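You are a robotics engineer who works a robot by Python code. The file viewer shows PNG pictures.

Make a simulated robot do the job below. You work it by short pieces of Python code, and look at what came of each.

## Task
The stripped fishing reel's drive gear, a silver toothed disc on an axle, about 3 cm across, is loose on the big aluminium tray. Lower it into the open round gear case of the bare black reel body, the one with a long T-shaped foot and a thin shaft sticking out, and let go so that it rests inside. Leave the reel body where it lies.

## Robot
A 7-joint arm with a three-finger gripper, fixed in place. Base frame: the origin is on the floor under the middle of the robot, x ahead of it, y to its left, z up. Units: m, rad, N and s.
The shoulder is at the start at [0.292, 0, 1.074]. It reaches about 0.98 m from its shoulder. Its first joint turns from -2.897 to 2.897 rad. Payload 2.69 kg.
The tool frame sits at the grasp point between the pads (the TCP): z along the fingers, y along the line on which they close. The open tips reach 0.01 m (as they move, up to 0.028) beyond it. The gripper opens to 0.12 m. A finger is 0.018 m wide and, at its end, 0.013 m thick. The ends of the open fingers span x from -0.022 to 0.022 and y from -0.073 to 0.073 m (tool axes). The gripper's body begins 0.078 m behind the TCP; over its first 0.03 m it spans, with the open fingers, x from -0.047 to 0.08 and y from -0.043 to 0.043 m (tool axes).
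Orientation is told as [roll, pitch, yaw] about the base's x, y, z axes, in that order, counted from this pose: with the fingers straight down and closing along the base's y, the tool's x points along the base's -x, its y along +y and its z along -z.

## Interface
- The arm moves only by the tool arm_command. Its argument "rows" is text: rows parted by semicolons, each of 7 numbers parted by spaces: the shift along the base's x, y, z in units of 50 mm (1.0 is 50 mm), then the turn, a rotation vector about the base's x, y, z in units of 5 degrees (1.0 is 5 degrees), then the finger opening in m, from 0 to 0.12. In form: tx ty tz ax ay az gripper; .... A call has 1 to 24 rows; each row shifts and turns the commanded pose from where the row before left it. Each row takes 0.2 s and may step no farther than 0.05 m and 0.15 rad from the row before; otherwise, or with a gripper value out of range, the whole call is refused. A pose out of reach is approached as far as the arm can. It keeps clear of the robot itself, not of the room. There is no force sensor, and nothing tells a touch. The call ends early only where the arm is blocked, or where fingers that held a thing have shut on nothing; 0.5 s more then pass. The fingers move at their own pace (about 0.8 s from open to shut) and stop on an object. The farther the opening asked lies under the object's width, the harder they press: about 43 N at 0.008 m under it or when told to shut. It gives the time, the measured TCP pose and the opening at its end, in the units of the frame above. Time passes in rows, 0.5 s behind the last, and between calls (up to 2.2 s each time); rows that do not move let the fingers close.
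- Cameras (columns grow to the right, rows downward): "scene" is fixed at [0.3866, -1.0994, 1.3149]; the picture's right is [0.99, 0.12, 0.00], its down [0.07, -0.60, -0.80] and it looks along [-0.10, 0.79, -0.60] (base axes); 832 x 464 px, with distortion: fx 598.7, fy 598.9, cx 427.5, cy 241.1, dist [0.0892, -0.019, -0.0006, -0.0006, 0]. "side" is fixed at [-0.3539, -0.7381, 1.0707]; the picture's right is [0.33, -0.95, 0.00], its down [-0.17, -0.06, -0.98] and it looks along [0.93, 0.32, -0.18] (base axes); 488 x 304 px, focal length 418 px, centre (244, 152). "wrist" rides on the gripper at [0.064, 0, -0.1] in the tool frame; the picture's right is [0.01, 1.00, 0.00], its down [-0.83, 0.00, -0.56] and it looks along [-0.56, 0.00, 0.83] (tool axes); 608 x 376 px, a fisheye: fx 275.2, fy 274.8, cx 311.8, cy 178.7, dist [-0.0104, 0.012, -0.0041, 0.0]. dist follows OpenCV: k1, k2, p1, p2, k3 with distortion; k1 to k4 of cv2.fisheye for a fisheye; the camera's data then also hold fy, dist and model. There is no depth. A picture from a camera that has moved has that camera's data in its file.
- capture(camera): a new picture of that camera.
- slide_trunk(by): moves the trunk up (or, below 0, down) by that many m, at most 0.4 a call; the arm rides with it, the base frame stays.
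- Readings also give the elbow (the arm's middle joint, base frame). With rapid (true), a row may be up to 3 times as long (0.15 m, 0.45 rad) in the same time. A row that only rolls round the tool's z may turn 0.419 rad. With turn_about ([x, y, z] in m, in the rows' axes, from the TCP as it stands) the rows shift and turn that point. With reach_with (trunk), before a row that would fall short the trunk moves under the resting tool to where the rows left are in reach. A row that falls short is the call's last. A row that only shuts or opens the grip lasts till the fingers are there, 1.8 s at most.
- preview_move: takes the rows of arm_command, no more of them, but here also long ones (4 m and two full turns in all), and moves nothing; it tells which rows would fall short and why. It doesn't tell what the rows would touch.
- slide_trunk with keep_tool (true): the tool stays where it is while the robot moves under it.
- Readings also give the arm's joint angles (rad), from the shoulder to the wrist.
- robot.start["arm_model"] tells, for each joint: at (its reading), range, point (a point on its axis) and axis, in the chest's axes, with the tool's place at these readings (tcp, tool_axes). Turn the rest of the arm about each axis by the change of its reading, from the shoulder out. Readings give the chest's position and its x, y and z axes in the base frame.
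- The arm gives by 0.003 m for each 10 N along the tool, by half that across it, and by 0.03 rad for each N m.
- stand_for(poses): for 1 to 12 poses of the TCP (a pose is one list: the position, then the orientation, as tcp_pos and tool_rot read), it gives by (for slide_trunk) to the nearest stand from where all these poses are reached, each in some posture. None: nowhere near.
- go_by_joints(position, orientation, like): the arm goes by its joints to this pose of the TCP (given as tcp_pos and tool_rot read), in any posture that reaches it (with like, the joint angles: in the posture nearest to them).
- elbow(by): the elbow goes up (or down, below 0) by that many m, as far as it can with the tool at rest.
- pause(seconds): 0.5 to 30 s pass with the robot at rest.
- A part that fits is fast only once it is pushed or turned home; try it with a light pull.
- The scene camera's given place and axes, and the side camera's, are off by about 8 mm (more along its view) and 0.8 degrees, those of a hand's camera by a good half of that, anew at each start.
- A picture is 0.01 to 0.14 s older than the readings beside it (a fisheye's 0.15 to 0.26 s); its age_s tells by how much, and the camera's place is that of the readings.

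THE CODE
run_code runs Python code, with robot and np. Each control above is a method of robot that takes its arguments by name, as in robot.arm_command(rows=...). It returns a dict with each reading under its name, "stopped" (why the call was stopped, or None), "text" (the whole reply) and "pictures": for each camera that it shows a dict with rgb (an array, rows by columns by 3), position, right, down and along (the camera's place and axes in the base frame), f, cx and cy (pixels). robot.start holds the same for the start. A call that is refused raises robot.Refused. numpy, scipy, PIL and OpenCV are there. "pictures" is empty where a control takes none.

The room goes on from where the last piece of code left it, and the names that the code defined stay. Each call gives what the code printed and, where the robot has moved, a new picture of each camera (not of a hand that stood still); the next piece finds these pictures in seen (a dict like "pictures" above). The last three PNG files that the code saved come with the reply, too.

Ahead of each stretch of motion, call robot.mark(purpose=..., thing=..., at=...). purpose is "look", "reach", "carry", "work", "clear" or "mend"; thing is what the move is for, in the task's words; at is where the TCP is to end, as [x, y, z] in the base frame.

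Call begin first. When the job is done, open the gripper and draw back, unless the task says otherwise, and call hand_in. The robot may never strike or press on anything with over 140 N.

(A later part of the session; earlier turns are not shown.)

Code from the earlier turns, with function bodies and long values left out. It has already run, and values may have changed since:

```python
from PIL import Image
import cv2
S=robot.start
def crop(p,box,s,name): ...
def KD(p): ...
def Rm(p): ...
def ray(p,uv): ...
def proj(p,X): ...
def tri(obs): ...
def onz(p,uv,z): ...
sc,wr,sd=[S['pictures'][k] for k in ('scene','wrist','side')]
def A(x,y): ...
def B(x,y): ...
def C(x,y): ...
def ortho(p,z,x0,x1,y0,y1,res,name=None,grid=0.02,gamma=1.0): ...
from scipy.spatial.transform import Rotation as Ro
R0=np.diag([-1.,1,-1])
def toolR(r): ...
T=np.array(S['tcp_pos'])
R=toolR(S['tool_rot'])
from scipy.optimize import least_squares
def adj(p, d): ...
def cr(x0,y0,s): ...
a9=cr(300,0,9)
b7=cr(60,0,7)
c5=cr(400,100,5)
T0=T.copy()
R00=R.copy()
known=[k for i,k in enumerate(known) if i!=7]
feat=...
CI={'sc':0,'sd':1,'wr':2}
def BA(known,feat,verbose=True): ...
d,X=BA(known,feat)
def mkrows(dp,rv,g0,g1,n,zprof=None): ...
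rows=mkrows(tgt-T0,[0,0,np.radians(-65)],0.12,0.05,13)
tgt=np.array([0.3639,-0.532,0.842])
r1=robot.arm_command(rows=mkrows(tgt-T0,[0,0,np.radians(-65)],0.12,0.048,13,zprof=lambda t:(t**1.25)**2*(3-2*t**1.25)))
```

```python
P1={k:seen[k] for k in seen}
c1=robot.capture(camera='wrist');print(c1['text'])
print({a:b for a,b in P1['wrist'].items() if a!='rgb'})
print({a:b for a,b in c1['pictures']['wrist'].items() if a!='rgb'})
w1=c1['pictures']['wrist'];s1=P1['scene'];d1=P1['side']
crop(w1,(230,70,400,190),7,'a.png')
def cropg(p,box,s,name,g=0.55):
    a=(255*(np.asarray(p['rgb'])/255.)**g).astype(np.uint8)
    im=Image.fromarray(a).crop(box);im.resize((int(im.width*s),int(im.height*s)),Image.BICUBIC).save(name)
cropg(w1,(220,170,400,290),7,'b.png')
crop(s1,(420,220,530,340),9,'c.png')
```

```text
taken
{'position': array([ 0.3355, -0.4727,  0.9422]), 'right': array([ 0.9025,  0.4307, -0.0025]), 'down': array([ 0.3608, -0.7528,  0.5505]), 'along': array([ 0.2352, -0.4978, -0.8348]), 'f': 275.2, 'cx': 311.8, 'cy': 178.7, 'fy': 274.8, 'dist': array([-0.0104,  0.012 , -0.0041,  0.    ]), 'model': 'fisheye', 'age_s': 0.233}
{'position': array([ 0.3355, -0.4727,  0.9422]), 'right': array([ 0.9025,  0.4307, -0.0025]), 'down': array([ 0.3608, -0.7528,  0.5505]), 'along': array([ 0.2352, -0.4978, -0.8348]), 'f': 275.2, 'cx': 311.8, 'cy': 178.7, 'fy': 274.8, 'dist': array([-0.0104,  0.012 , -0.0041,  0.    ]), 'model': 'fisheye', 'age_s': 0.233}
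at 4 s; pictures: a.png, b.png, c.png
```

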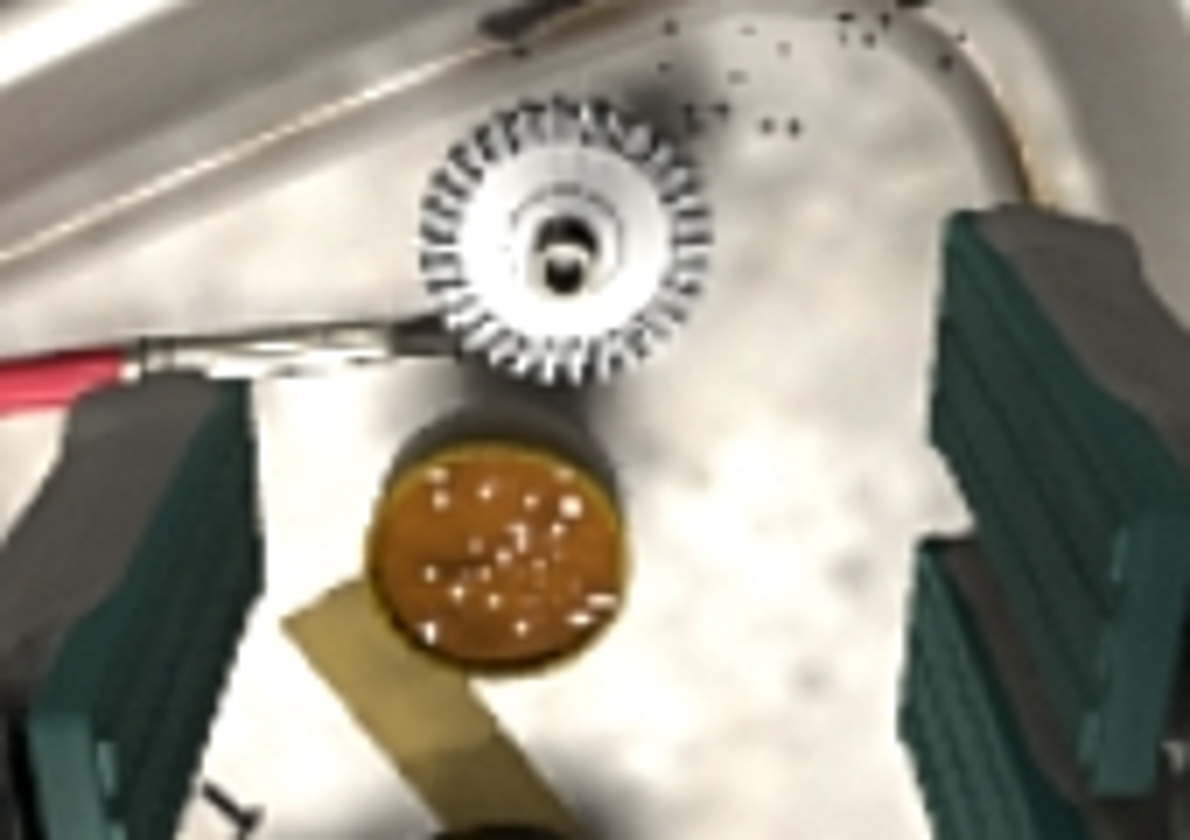

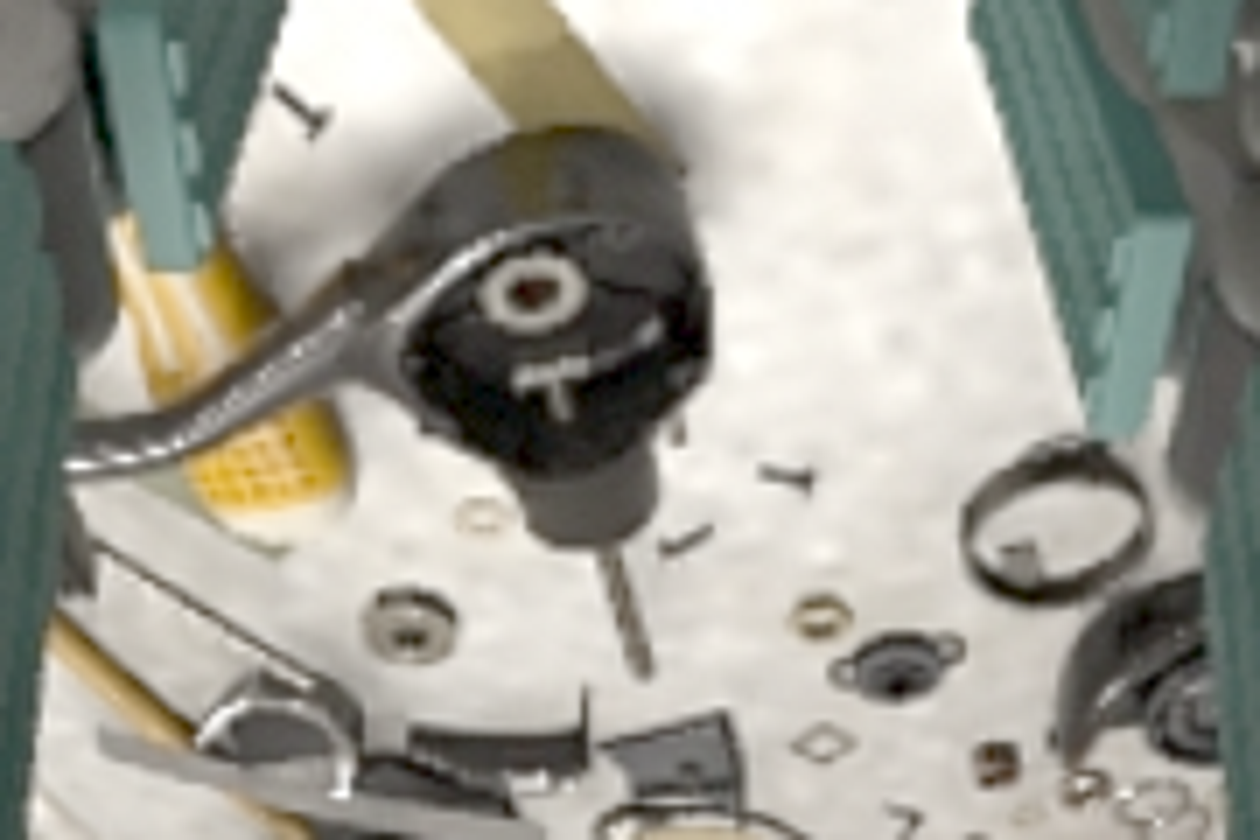

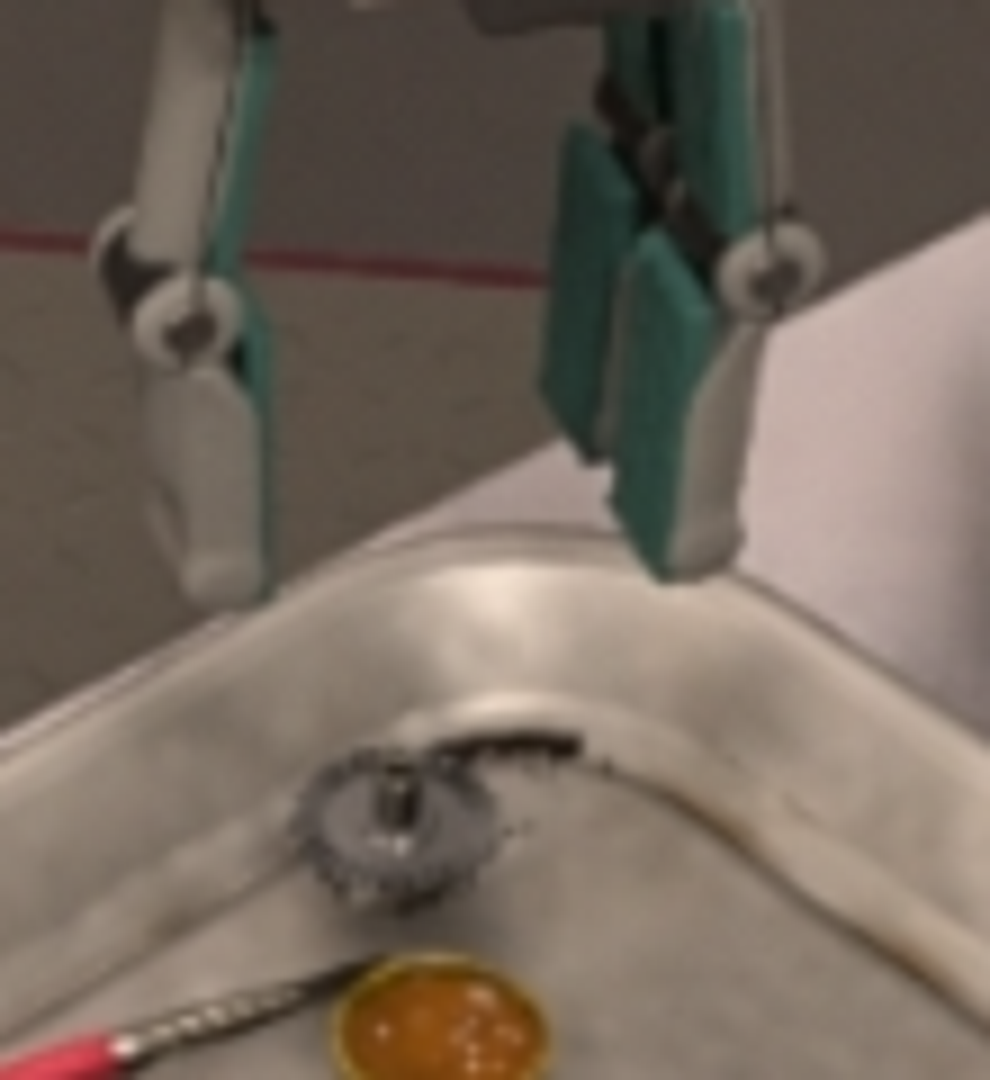

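```python
wa=cr(230,70,7);wb=cr(220,170,7);s9=cr(420,220,9);c14=cr(455,345,14)
T1=np.array(r1['tcp_pos']);R1=toolR(r1['tool_rot'])
feat['disc']=[('sc',sc,s9(396,826)),('wr',wr,B(590,388)),('sd',sd,C(216,242)),('wr',w1,wa(566,240))]
feat['grease'].append(('wr',w1,wa(497,559)))
feat['ring'].append(('wr',w1,wb(1058,535)))
feat['shaft'].append(('wr',w1,wb(644,676)))
feat['bearing'].append(('wr',w1,wb(410,632)))
feat['bore']=[('sc',sc,c14(406,420)),('wr',w1,wb(533,291))]
feat['nut']=[('sc',sc,A(948,876)),('wr',w1,wb(821,617))]
feat['washer']=[('sc',sc,A(626,859)),('wr',w1,wb(482,517))]
feat['tape']=[('sc',sc,A(374,461)),('wr',w1,wa(280,625))]
feat['sq']=[('sc',sc,A(1040,1050)),('wr',w1,wb(825,743))]
feat['gtop']=[('sc',sc,s9(397,762)),('wr',w1,wa(564,272)),('sd',sd,cr(250,225,20)(328,185))]
ext1=0.0262;h=0.0247
known1=[('sc',s1,T1+R1@(-0.0215,h,ext1),s9(660,582)),('sc',s1,T1+R1@(-0.004,h,ext1),s9(611,503)),('sc',s1,T1+R1@(0.004,h,ext1),s9(587,465)),('sc',s1,T1+R1@(0.0215,h,ext1),s9(540,392)),('sc',s1,T1+R1@(-0.009,-h,ext1),s9(272,598)),
('wr',w1,T1+R1@(0.0215,h,ext1),wa(948,213)),('wr',w1,T1+R1@(0.004,h,ext1),wa(928,440)),('wr',w1,T1+R1@(-0.004,h,ext1),wa(918,540)),('wr',w1,T1+R1@(-0.0215,h,ext1),wa(897,735)),('wr',w1,T1+R1@(0.009,-h,ext1),wa(252,378)),('wr',w1,T1+R1@(-0.009,-h,ext1),wa(266,590))]
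d,X=BA(known,feat)
for i in range(4):
    a=known1[3-i];b=known1[5+i]
    Y,e=tri([(adj(a[1],d[0]),a[3]),(adj(b[1],d[2]),b[3])]);print(R1.T@(Y-T1),e)
Y,e=tri([(adj(s1,d[0]),known1[4][3]),(adj(w1,d[2]),known1[10][3])]);print(R1.T@(Y-T1),e)
d,X=BA(known+known1,feat)
cropg(w1,(265,180,335,255),14,'a.png',.5)
cropg(s1,(455,345,525,415),14,'b.png',.5)
cropg(d1,(300,220,370,270),15,'c.png',.55)
```

```text
[[ 0.002   0.0066  0.0145 -0.007  -0.0053  0.0002]
 [-0.0055  0.0022  0.0146 -0.0168  0.0052  0.012 ]
 [-0.0011  0.0036  0.0008  0.0023 -0.0016  0.    ]]
[('sc', [0.2, -0.3]), ('sc', [0.1, -0.2]), ('sc', [0.1, -0.3]), ('sc', [-0.3, -0.1]), ('sc', [0.6, 0.7]), ('sd', [0.6, 0.1]), ('sd', [-0.2, -0.0]), ('wr', [-0.5, 0.4]), ('wr', [-0.2, -0.4]), ('wr', [0.1, 0.0]), ('wr', [0.0, -0.2]), ('wr', [-0.3, -0.1]), ('wr', [0.1, 0.4])]
disc [ 0.3599 -0.5306  0.757 ] [0.0005 0.0006 0.0019] [[-0.0, -0.1], [0.3, -0.1], [0.5, -0.1], [-0.0, -0.0]]
grease [ 0.3692 -0.5677  0.7547] [0.0005 0.0008 0.0019] [[-0.2, -0.1], [-0.2, 0.3], [-0.1, 0.5], [0.1, 0.1]]
ring [ 0.4859 -0.6448  0.7453] [0.0012 0.0013 0.0022] [[-0.4, -0.1], [0.2, -0.1], [0.6, 0.5], [0.5, 0.3]]
shaft [ 0.4416 -0.7005  0.7462] [0.0009 0.0016 0.0021] [[-0.1, 0.1], [0.0, -0.4], [0.0, -0.2]]
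bearing [ 0.4041 -0.7093  0.7445] [0.0007 0.0016 0.002 ] [[0.0, -0.0], [0.0, 0.0], [-0.0, -0.0]]
sdtip [ 0.2853 -0.5717  0.7519] [0.0007 0.0011 0.0018] [[0.3, 0.4], [-0.5, -0.3], [-1.0, -0.3]]
case [ 0.3945 -0.6254  0.7638] [0.0008 0.0013 0.002 ] [[-0.0, 0.1], [-0.1, -0.1]]
bore [ 0.3911 -0.6275  0.7528] [0.0006 0.0012 0.0019] [[-0.1, 0.0], [0.1, 0.0]]
nut [ 0.4633 -0.6795  0.7422] [0.001  0.0015 0.0021] [[-0.3, 0.1], [0.3, 0.1]]
washer [ 0.4057 -0.6824  0.7407] [0.0007 0.0015 0.002 ] [[-0.2, 0.0], [0.2, 0.1]]
tape [ 0.3513 -0.594   0.7407] [0.0005 0.001  0.002 ] [[0.0, 0.0], [-0.0, -0.0]]
sq [ 0.4792 -0.711   0.7409] [0.0013 0.0018 0.0022] [[1.0, -0.3], [-1.6, -0.3]]
gtop [ 0.3596 -0.5301  0.7689] [0.0005 0.0006 0.0019] [[-0.0, 0.1], [0.0, 0.1], [-0.2, -0.0]]
[0.0223 0.0253 0.0296] [array([-0.2,  0. ]), array([0.4, 0.1])]
[0.005  0.0252 0.0289] [array([-0.2,  0.1]), array([0.5, 0.2])]
[-0.0034  0.0253  0.029 ] [array([-0.3,  0.1]), array([0.7, 0.2])]
[-0.0208  0.0252  0.0287] [array([-0.3,  0.1]), array([0.7, 0.2])]
[-0.0075 -0.0249  0.029 ] [array([0.4, 0. ]), array([-0.8, -0.2])]
[[ 0.0013  0.0068  0.018  -0.0054 -0.0044 -0.0016]
 [-0.006   0.0026  0.017  -0.0148  0.0054  0.0092]
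 [-0.001   0.0043  0.0005  0.0011 -0.0026 -0.0003]]
[('sc', [0.1, -0.3]), ('sc', [0.0, -0.2]), ('sc', [0.1, -0.2]), ('sc', [-0.3, -0.1]), ('sc', [0.4, 0.7]), ('sd', [0.4, 0.2]), ('sd', [-0.3, 0.1]), ('wr', [-0.8, -1.4]), ('wr', [-0.3, -2.2]), ('wr', [-0.0, -1.7]), ('wr', [-0.0, -2.0]), ('wr', [0.2, -2.0]), ('wr', [0.4, -1.4]), ('sc', [-0.1, 0.2]), ('sc', [-0.2, -0.2]), ('sc', [-0.0, 0.0]), ('sc', [-0.1, -0.5]), ('sc', [1.0, 0.1]), ('wr', [0.2, 2.2]), ('wr', [0.2, 2.4]), ('wr', [0.3, 2.0]), ('wr', [0.4, 2.1]), ('wr', [-1.4, 1.9]), ('wr', [-0.6, 3.0])]
disc [ 0.3599 -0.5307  0.7592] [0.0004 0.0004 0.0009] [[-0.0, -0.0], [0.1, -0.1], [0.6, -0.2], [0.0, -0.1]]
grease [ 0.3691 -0.5676  0.757 ] [0.0004 0.0005 0.0008] [[-0.2, -0.1], [-0.3, 0.2], [-0.1, 0.4], [0.1, 0.0]]
ring [ 0.4851 -0.6442  0.7478] [0.0007 0.0007 0.001 ] [[-0.4, -0.1], [0.2, -0.3], [0.5, 0.6], [0.7, 0.4]]
shaft [ 0.441  -0.6997  0.7486] [0.0006 0.0008 0.0009] [[-0.1, 0.1], [-0.0, -0.3], [0.0, -0.1]]
bearing [ 0.4038 -0.7084  0.7469] [0.0005 0.0007 0.0009] [[0.0, -0.0], [-0.0, 0.1], [-0.0, 0.1]]
sdtip [ 0.2858 -0.5714  0.7538] [0.0006 0.0008 0.0009] [[0.3, 0.5], [-0.5, -0.3], [-1.0, -0.4]]
case [ 0.3942 -0.625   0.766 ] [0.0007 0.0009 0.0011] [[-0.0, 0.1], [-0.1, -0.1]]
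bore [ 0.3908 -0.6271  0.7551] [0.0005 0.0006 0.0008] [[-0.1, 0.0], [0.1, 0.0]]
nut [ 0.4625 -0.6787  0.7446] [0.0006 0.0008 0.001 ] [[-0.3, 0.1], [0.3, 0.1]]
washer [ 0.4054 -0.6817  0.743 ] [0.0005 0.0007 0.0009] [[-0.2, 0.0], [0.2, 0.1]]
tape [ 0.3514 -0.5938  0.7431] [0.0004 0.0005 0.0009] [[0.0, 0.0], [-0.0, -0.0]]
sq [ 0.4784 -0.71    0.7433] [0.0009 0.0009 0.0011] [[1.0, -0.3], [-1.5, -0.3]]
gtop [ 0.3596 -0.5303  0.771 ] [0.0004 0.0004 0.0008] [[-0.0, 0.1], [-0.0, -0.0], [-0.1, -0.1]]
at 4 s; pictures: a.png, b.png, c.png
```

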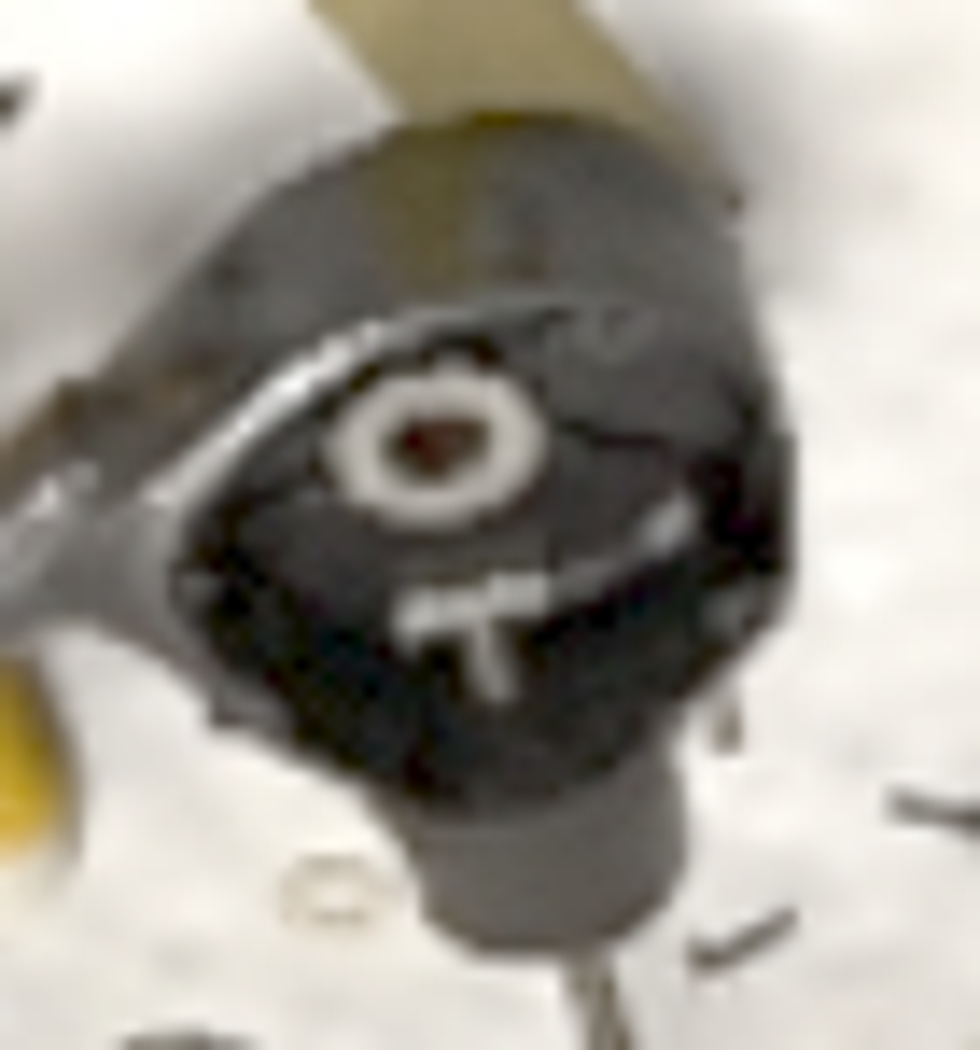

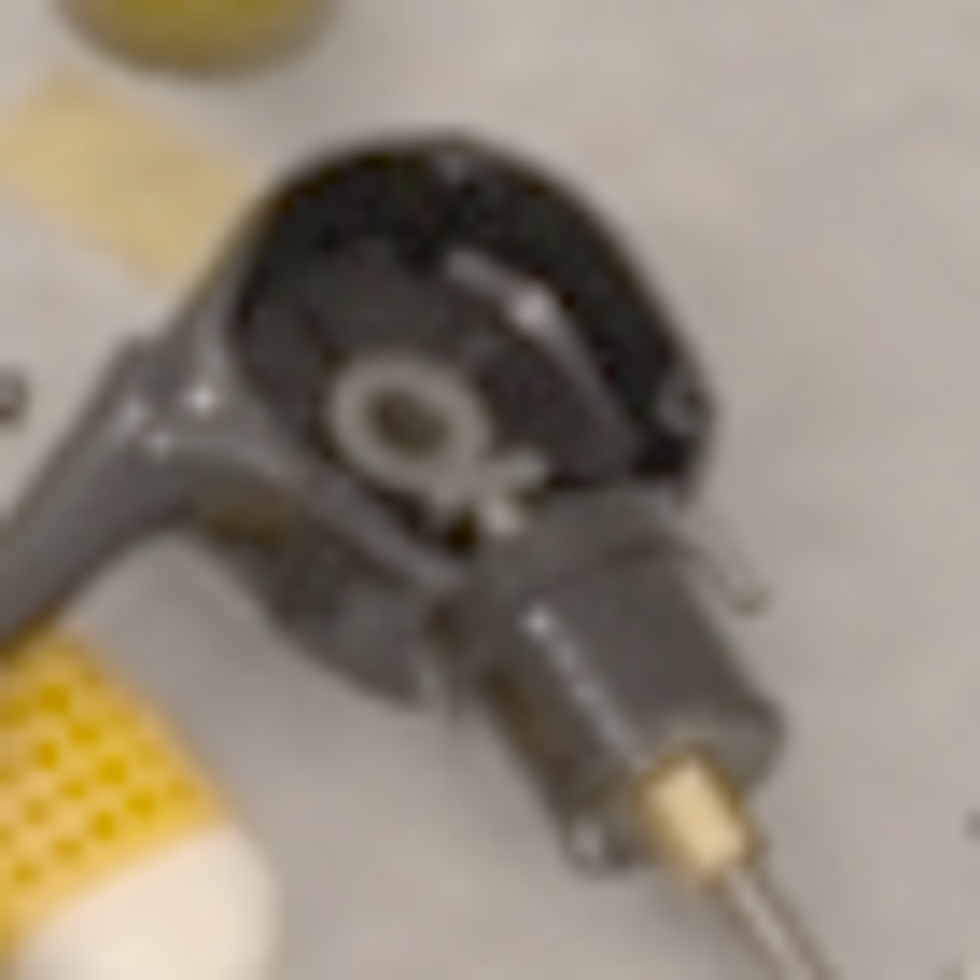

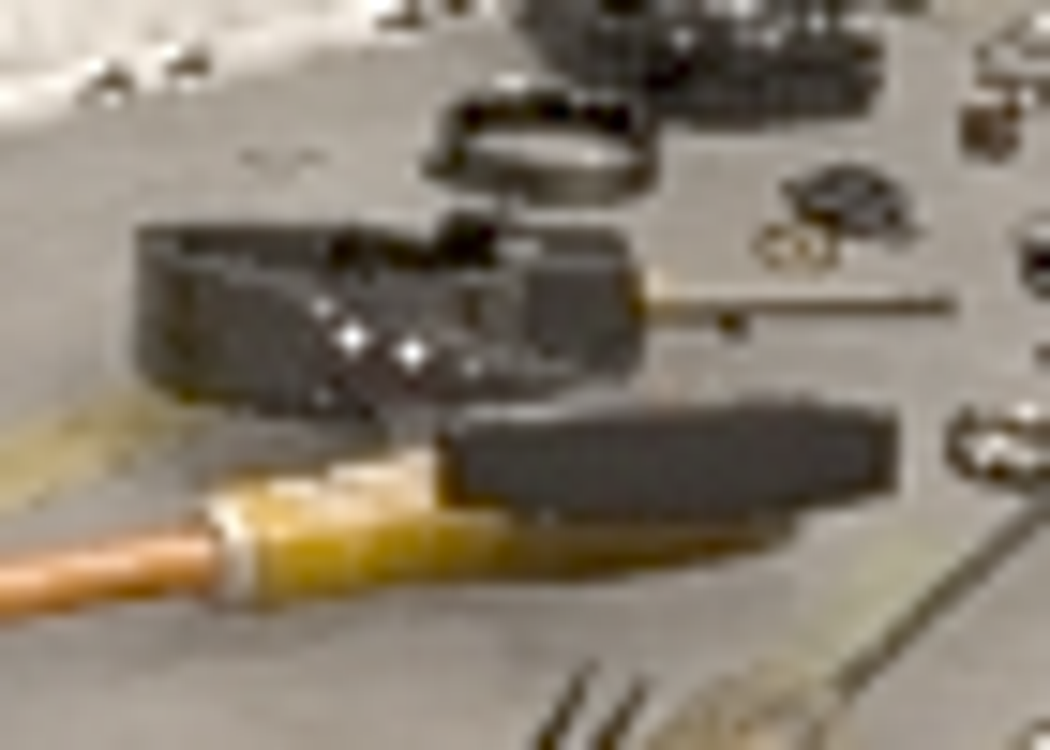

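```python
feat.pop('sq');feat.pop('case')
def shiftk(K,R,dz): return [(c,p,P+R@np.array([0,0,dz]),uv) for c,p,P,uv in K]
KN=shiftk(known,R00,-0.0008)+shiftk(known1[:4]+known1[5:9],R1,0.0018)
d,X=BA(KN,feat)
SC,SD,W1=adj(sc,d[0]),adj(sd,d[1]),adj(w1,d[2])
w14=cr(265,180,14);d15=cr(300,220,15)
pts={}
pts['bossA']=tri([(SC,c14(455,162)),(W1,w14(605,332))])
pts['bossB']=tri([(SC,c14(682,408)),(W1,w14(728,615))])
pts['bossC']=tri([(SC,c14(265,450)),(W1,w14(195,590))])
pts['bore']=tri([(SC,c14(406,420)),(W1,w14(436,443))])
pts['pinion']=tri([(SC,c14(488,480)),(W1,w14(470,607))])
pts['pin2']=tri([(SC,c14(505,520)),(W1,w14(497,690))])
pts['shaft0']=tri([(SC,c14(720,865)),(SD,d15(688,305))])
pts['shaft1']=tri([(SC,A(828,950)),(SD,d15(955,303)),(W1,wb(644,676))])
pts['foot0']=tri([(SC,A(183,572)),(SD,d15(443,465))])
pts['foot1']=tri([(SC,A(318,825)),(SD,d15(897,452))])
pts['gbot']=tri([(SC,s9(396,900)),(SD,cr(250,225,20)(322,462))])
for k,v in pts.items(): print(k,v)
for z in (0.756,0.758,0.760):
    l=onz(W1,wa(420,240),z);r=onz(W1,wa(713,240),z);t=onz(W1,wa(566,97),z);b=onz(W1,wa(566,386),z)
    print(z,np.linalg.norm(l-r),np.linalg.norm(t-b),(l+r)/2,(t+b)/2)
print('axle',np.linalg.norm(onz(W1,wa(531,245),0.761)-onz(W1,wa(601,245),0.761)))
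zb=pts['bore'][0][2]
print('bearing OD',np.linalg.norm(onz(W1,w14(328,445),zb)-onz(W1,w14(547,440),zb)),'ID',np.linalg.norm(onz(W1,w14(380,447),zb)-onz(W1,w14(492,438),zb)))
u=pts['shaft1'][0]-pts['shaft0'][0];u/=np.linalg.norm(u)
u2=pts['foot1'][0]-pts['foot0'][0];u2/=np.linalg.norm(u2)
Q=np.array([pts[k][0] for k in ('shaft0','shaft1','foot0','foot1')]);n=np.linalg.svd(Q-Q.mean(0))[2][2];n*=np.sign(n[2])
print(u,u2,n,np.degrees(np.arccos(n[2])))
for k,v in pts.items(): print(k,(v[0]-Q.mean(0))@n)
n2=np.cross(pts['bossC'][0]-pts['bossA'][0],pts['bossB'][0]-pts['bossA'][0]);print(n2/np.linalg.norm(n2))
```

```text
[[ 0.0012  0.0086  0.0143 -0.004  -0.0045  0.0009]
 [-0.0055  0.0019  0.0137 -0.0162  0.0056  0.0123]
 [-0.0012  0.0043  0.0002  0.0028 -0.002   0.0007]]
[('sc', [0.1, -0.2]), ('sc', [0.0, -0.2]), ('sc', [0.1, -0.3]), ('sc', [-0.4, -0.2]), ('sc', [0.6, 0.3]), ('sd', [0.6, 0.2]), ('sd', [-0.2, 0.0]), ('wr', [-0.3, -0.3]), ('wr', [0.1, -1.0]), ('wr', [0.4, -0.6]), ('wr', [0.4, -0.8]), ('wr', [0.0, -0.6]), ('wr', [0.4, -0.1]), ('sc', [-0.3, 0.3]), ('sc', [-0.4, 0.0]), ('sc', [-0.2, 0.2]), ('sc', [-0.2, -0.2]), ('wr', [-0.4, 1.6]), ('wr', [-0.3, 1.4]), ('wr', [-0.2, 0.9]), ('wr', [-0.0, 0.8])]
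disc [ 0.3599 -0.5309  0.7577] [0.0004 0.0004 0.0009] [[0.0, -0.1], [0.3, -0.1], [0.5, -0.1], [-0.0, -0.0]]
grease [ 0.3691 -0.5681  0.7555] [0.0004 0.0005 0.0009] [[-0.1, -0.1], [-0.2, 0.3], [-0.1, 0.5], [0.1, 0.1]]
ring [ 0.4857 -0.6452  0.746 ] [0.0007 0.0007 0.001 ] [[-0.2, -0.2], [0.1, -0.2], [0.5, 0.5], [0.4, 0.2]]
shaft [ 0.4413 -0.701   0.7468] [0.0006 0.0008 0.001 ] [[0.1, 0.1], [0.0, -0.4], [-0.1, -0.2]]
bearing [ 0.4038 -0.7097  0.7452] [0.0006 0.0008 0.0009] [[0.2, -0.0], [0.0, 0.0], [-0.2, -0.0]]
sdtip [ 0.2853 -0.5719  0.7526] [0.0006 0.0008 0.0009] [[0.3, 0.4], [-0.5, -0.3], [-1.0, -0.4]]
bore [ 0.3909 -0.6279  0.7535] [0.0005 0.0006 0.0009] [[0.0, -0.0], [-0.0, -0.0]]
nut [ 0.463  -0.6799  0.7429] [0.0006 0.0008 0.001 ] [[-0.1, 0.0], [0.1, 0.0]]
washer [ 0.4055 -0.6829  0.7414] [0.0005 0.0007 0.0009] [[-0.1, 0.0], [0.1, 0.0]]
tape [ 0.3512 -0.5943  0.7414] [0.0004 0.0006 0.0009] [[0.1, 0.0], [-0.1, -0.0]]
gtop [ 0.3596 -0.5304  0.7696] [0.0004 0.0004 0.0009] [[0.0, 0.1], [-0.0, 0.0], [-0.2, -0.0]]
bossA (array([ 0.3937, -0.608 ,  0.7631]), [array([ 0.2, -0. ]), array([-0.3, -0.1])])
bossB (array([ 0.4127, -0.6288,  0.7592]), [array([-0.4,  0.1]), array([0.5, 0.1])])
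bossC (array([ 0.3796, -0.6396,  0.7618]), [array([-0.,  0.]), array([0., 0.])])
bore (array([ 0.3909, -0.628 ,  0.7536]), [array([ 0., -0.]), array([-0.1, -0. ])])
pinion (array([ 0.3976, -0.6368,  0.7576]), [array([-0.2,  0. ]), array([0.2, 0.1])])
pin2 (array([ 0.4004, -0.6416,  0.7591]), [array([ 1. , -0.2]), array([-1.1, -0.4])])
shaft0 (array([ 0.4174, -0.669 ,  0.7522]), [array([-0.2,  0.8]), array([-0.4, -0.3])])
shaft1 (array([ 0.4413, -0.701 ,  0.7466]), [array([0.1, 0.2]), array([ 0. , -0.3]), array([-0.1, -0.4])])
foot0 (array([ 0.3199, -0.6513,  0.7698]), [array([-0.,  0.]), array([-0., -0.])])
foot1 (array([ 0.3507, -0.6989,  0.764 ]), [array([ 0.1, -0.4]), array([0.2, 0.2])])
gbot (array([ 0.3602, -0.53  ,  0.7419]), [array([-0. ,  0.1]), array([-0., -0.])])
0.756 0.02977686531665679 0.03132303679207467 [ 0.3601 -0.5312  0.756 ] [ 0.3603 -0.5318  0.756 ]
0.758 0.029460857554327865 0.030990620244505055 [ 0.3599 -0.5307  0.758 ] [ 0.3601 -0.5313  0.758 ]
0.76 0.02914484979199894 0.03065820369693537 [ 0.3596 -0.5301  0.76  ] [ 0.3598 -0.5307  0.76  ]
axle 0.006921182159289305
bearing OD 0.014227614952277359 ID 0.007336370757411459
[ 0.5932 -0.7931 -0.1382] [ 0.5405 -0.8353 -0.1005] [ 0.1824 -0.011   0.9832] 10.526206900370745
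bossA 0.006159164149640217
bossB 0.0059989906444796095
bossC 0.002704838262465121
bore -0.0035044649659198355
pinion 0.0017397189504683786
pin2 0.0038376376908170954
shaft0 0.0003887954111800675
shaft1 -0.00037391453140881386
foot0 -0.0002602841124062305
foot1 0.0002454032326348451
gbot -0.021636502025579093
[ 0.1087 -0.0877  0.9902]
at 4 s; pictures: none, as the robot has not moved
```

```python
def orthoP(p,O,ex,ey,half,res,gamma=.5,grid=.005):
    a=np.arange(-half,half,res);Xg,Yg=np.meshgrid(a,-a)
    P=O+Xg[...,None]*ex+Yg[...,None]*ey
    uv=proj(p,P.reshape(-1,3)).reshape(len(a),len(a),2).astype(np.float32)
    im=cv2.remap(np.asarray(p['rgb']).astype(np.uint8),uv[...,0],uv[...,1],cv2.INTER_CUBIC)
    im=(255*(im/255.)**gamma).astype(np.uint8)
    return np.ascontiguousarray(im)
def circ(im,half,res,c,r,col=(255,0,0)):
    cv2.circle(im,(int(round((half+c[0])/res)),int(round((half-c[1])/res))),int(round(r/res)),col,1,cv2.LINE_AA)
bore=pts['bore'][0]
ey=-(u-(u@n)*n);ey/=np.linalg.norm(ey);ex=np.cross(ey,n)
rowsI=[]
for hh in (0.0,0.0095):
    ims=[]
    for p in (SC,W1):
        im=orthoP(p,bore+n*hh,ex,ey,.035,.000125)
        for r_ in ((.0035,.007) if hh==0 else (.015,.019)): circ(im,.035,.000125,(0,0),r_)
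        ims.append(im)
    rowsI.append(np.hstack(ims))
Image.fromarray(np.vstack(rowsI)).save('a.png')
G=X['disc'].copy()
Rg=toolR([0,0,np.radians(-65)])
im=ortho(W1,0.7415,0.29,0.43,-0.60,-0.46,0.00015,grid=0)
for (xa,xb,ya,yb) in [(-.022,-.004,.024,.037),(.004,.022,.024,.037),(-.009,.009,-.024,-.037)]:
    q=np.array([G+Rg@(x,y,0) for x,y in ((xa,ya),(xb,ya),(xb,yb),(xa,yb))])
    cv2.polylines(im,[np.int32(np.c_[(q[:,0]-.29)/.00015,(-.46-q[:,1])/.00015])],True,(255,0,0),2)
Image.fromarray(im).save('b.png')
print('ferrule',tri([(SC,A(260,342)),(W1,wa(128,366)),(SD,C(303,335))]))
```

```text
ferrule (array([ 0.3239, -0.5675,  0.7466]), [array([-0.4, -1.2]), array([1. , 0.3]), array([0.5, 0.6])])
at 4 s; pictures: a.png, b.png
```

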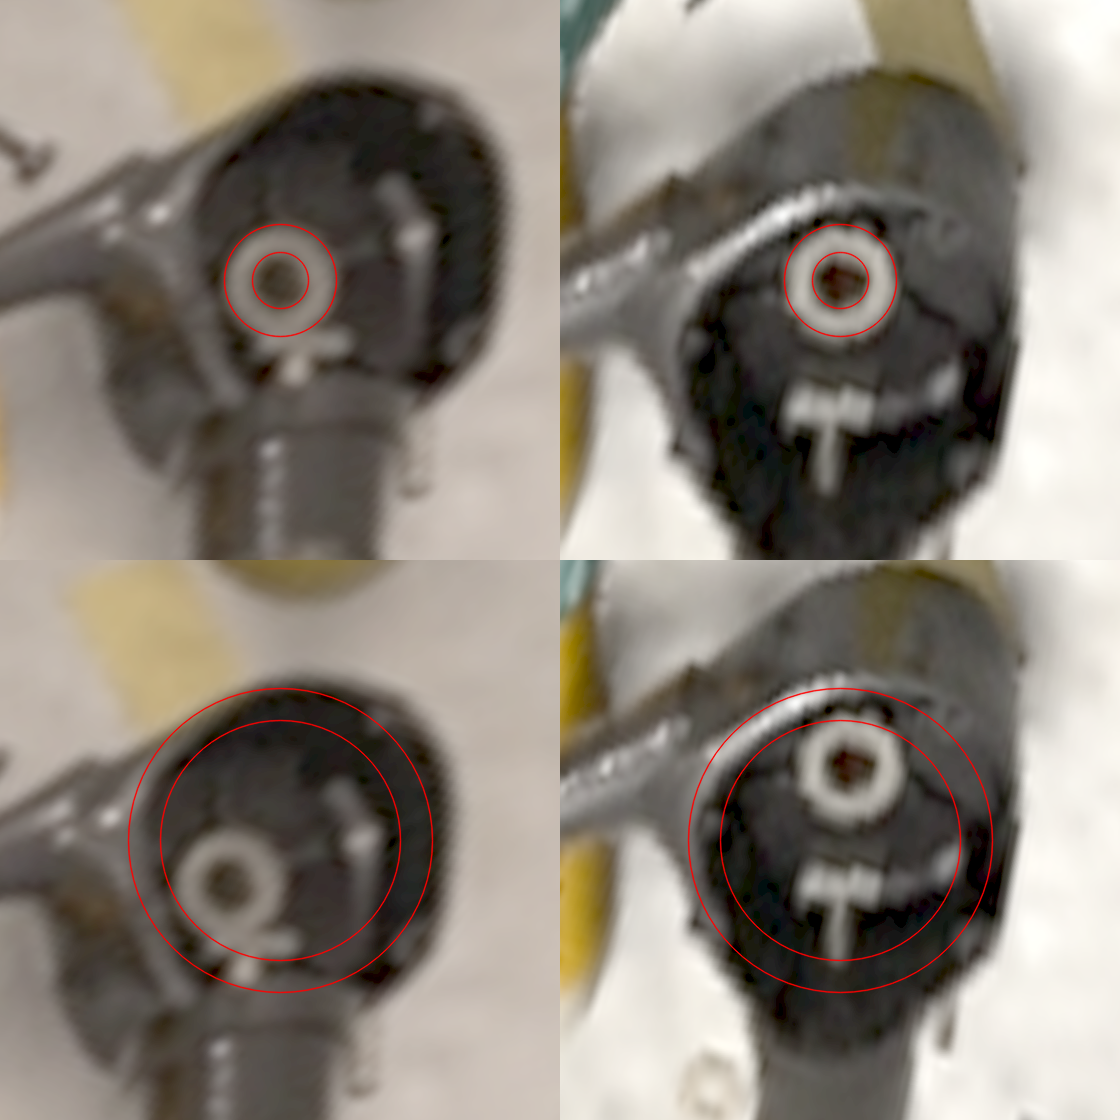

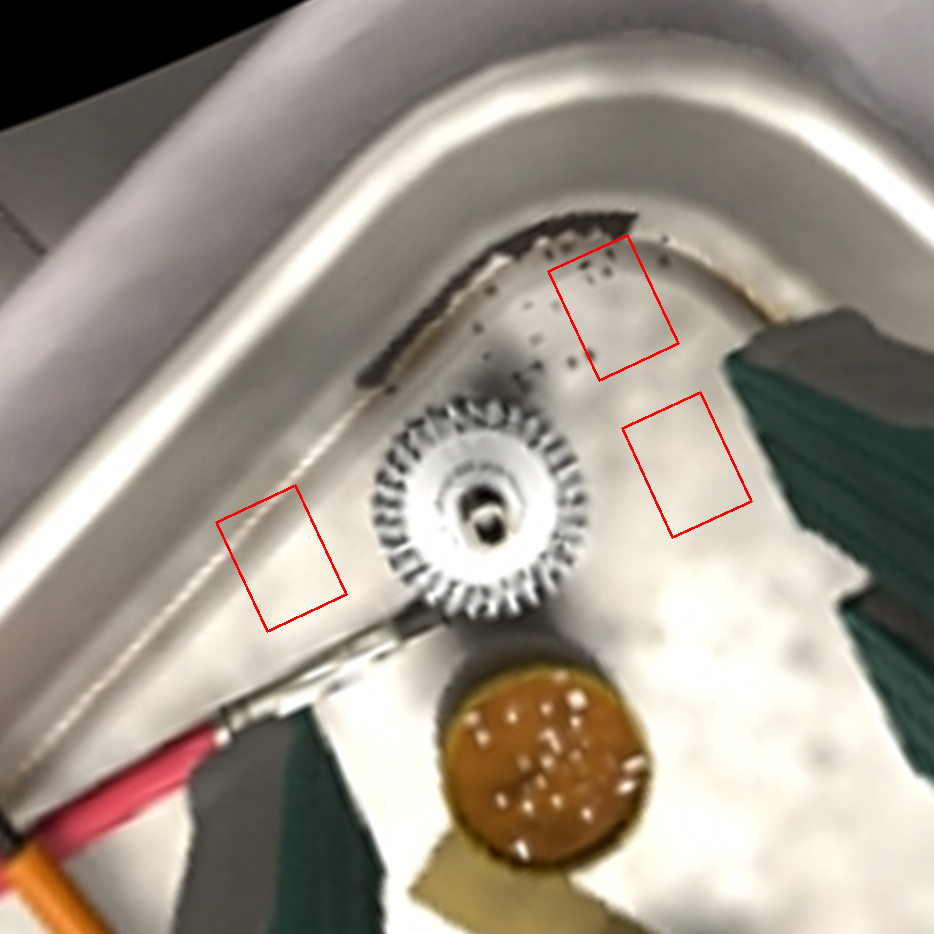

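```python
cmd=np.array([0.3639,-0.532,0.842])
t2=np.array([0.3600,-0.5307,0.792])
robot.mark(purpose='reach',thing='drive gear',at=[0.360,-0.5307,0.782])
r2=robot.arm_command(rows=mkrows(t2-cmd,[0,0,np.radians(7)],0.048,0.041,6));cmd=t2
print(r2['text'])
```

```text
time_s: 5.3
tcp_pos: [0.359, -0.5293, 0.7949]
tool_rot: [-0.004, 0.002, -1.01]
opening: 0.041
joint angles: [1.337, 0.846, -0.148, 1.747, 0.206, 0.564, -0.599]
elbow: [0.3597, -0.3128, 1.3082]
joints allow a turn about the tool's z of: [4.363, -3.316]
trunk travel left (down, up): [-0.371, 0.215]
chest position: [0.292, -0.0017, 1.0726]
chest axes: [[1.0, 0.0, -0.0007], [0.0, 1.0, 0.001], [0.0007, -0.001, 1.0]]
at 5 s; pictures: scene, wrist, side
```

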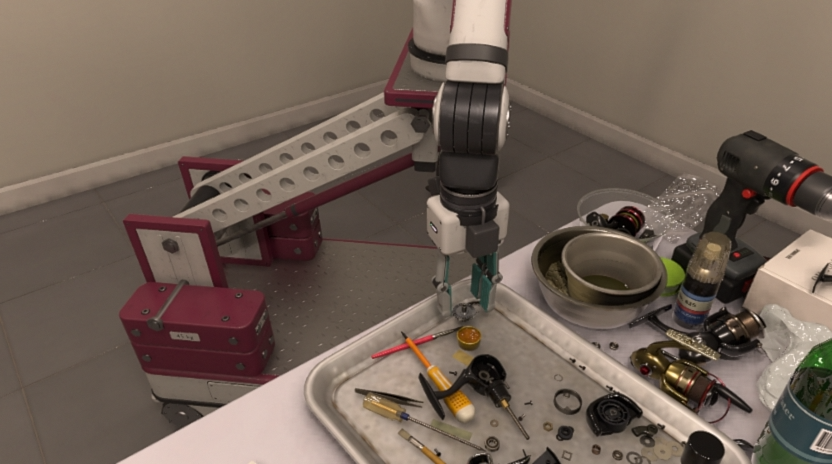

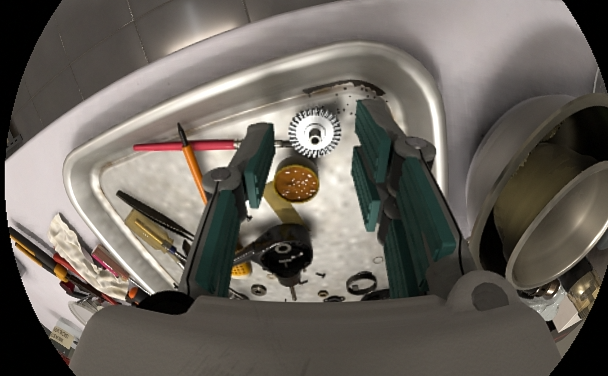

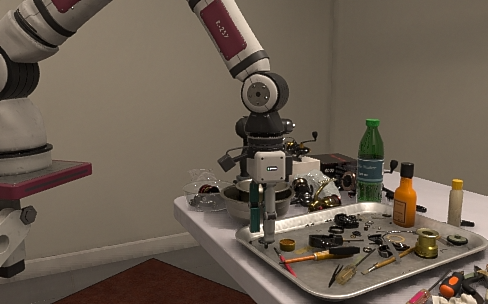

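```python
w2,s2,d2=seen['wrist'],seen['scene'],seen['side']
T2=np.array(r2['tcp_pos']);R2=toolR(r2['tool_rot'])
print(w2['position'],T2+R2@[0.0642,0,-0.0999], r2['pictures'].keys())
crop(w2,(255,85,385,210),8,'a.png')
crop(s2,(425,265,505,335),13,'b.png')
cropg(d2,(240,200,300,260),16,'c.png',.7)
```

```text
[ 0.3247 -0.4757  0.8937] [ 0.3253 -0.4749  0.8949] dict_keys([])
at 5 s; pictures: a.png, b.png, c.png
```

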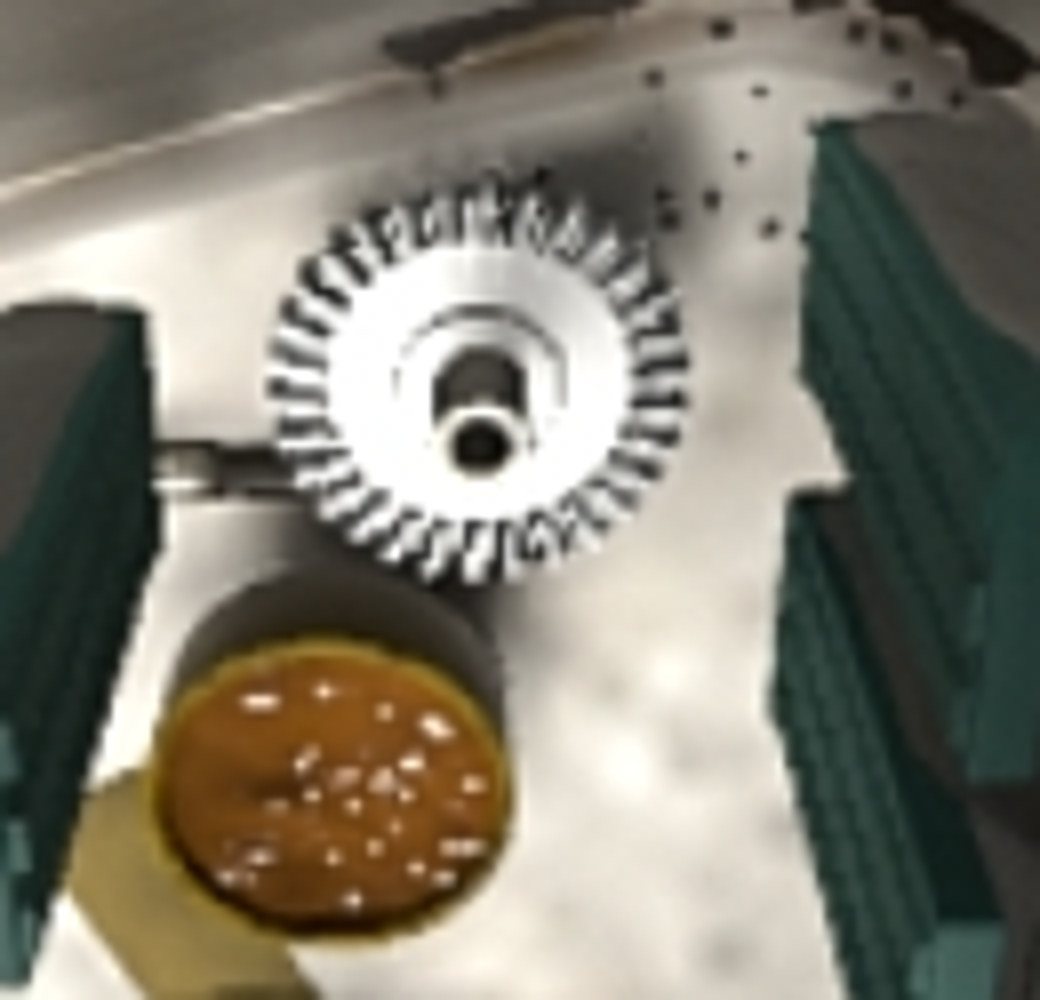

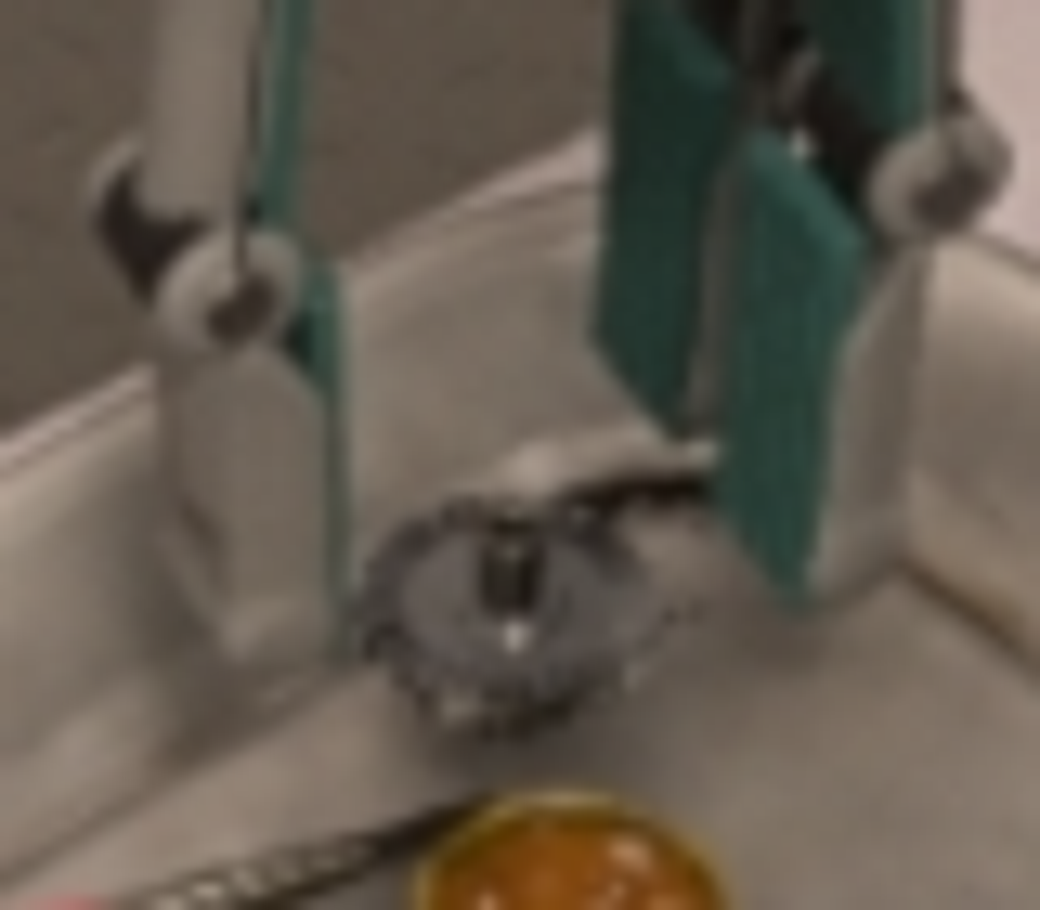

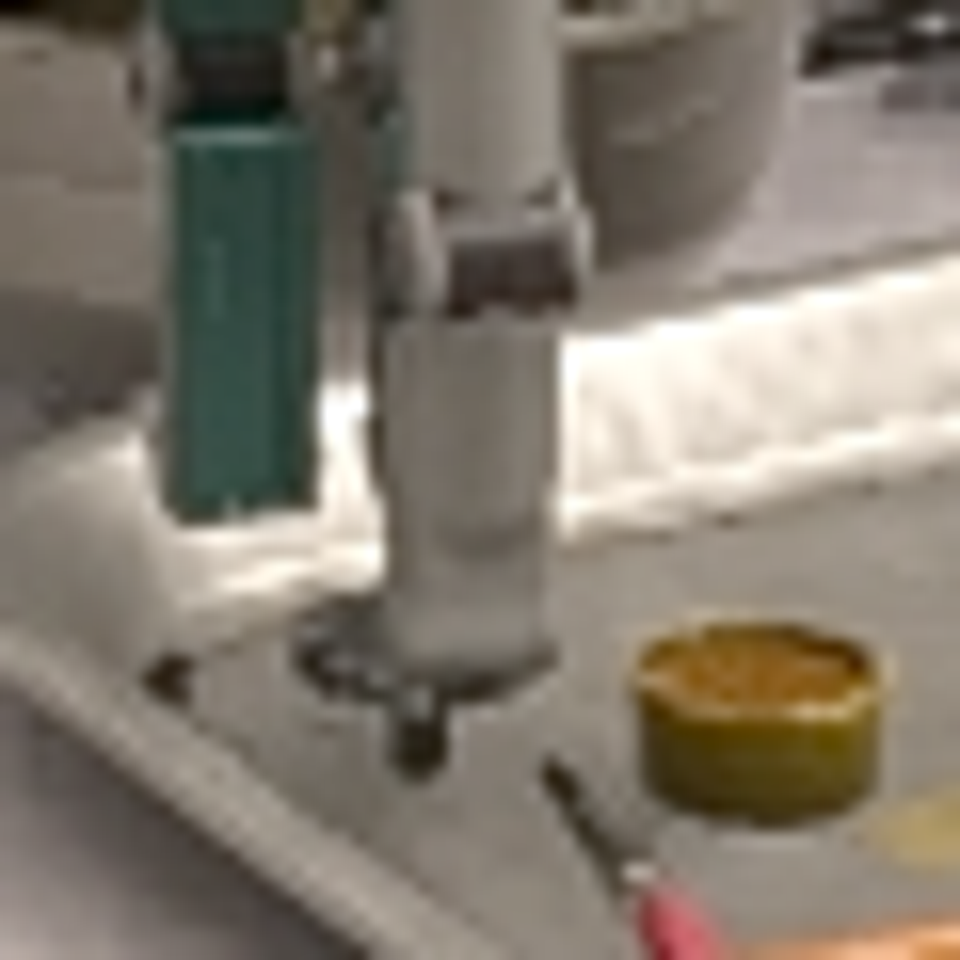

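```python
cropg(w2,(235,215,385,305),8,'a.png',.5)
```

```text
at 5 s; pictures: a.png
```

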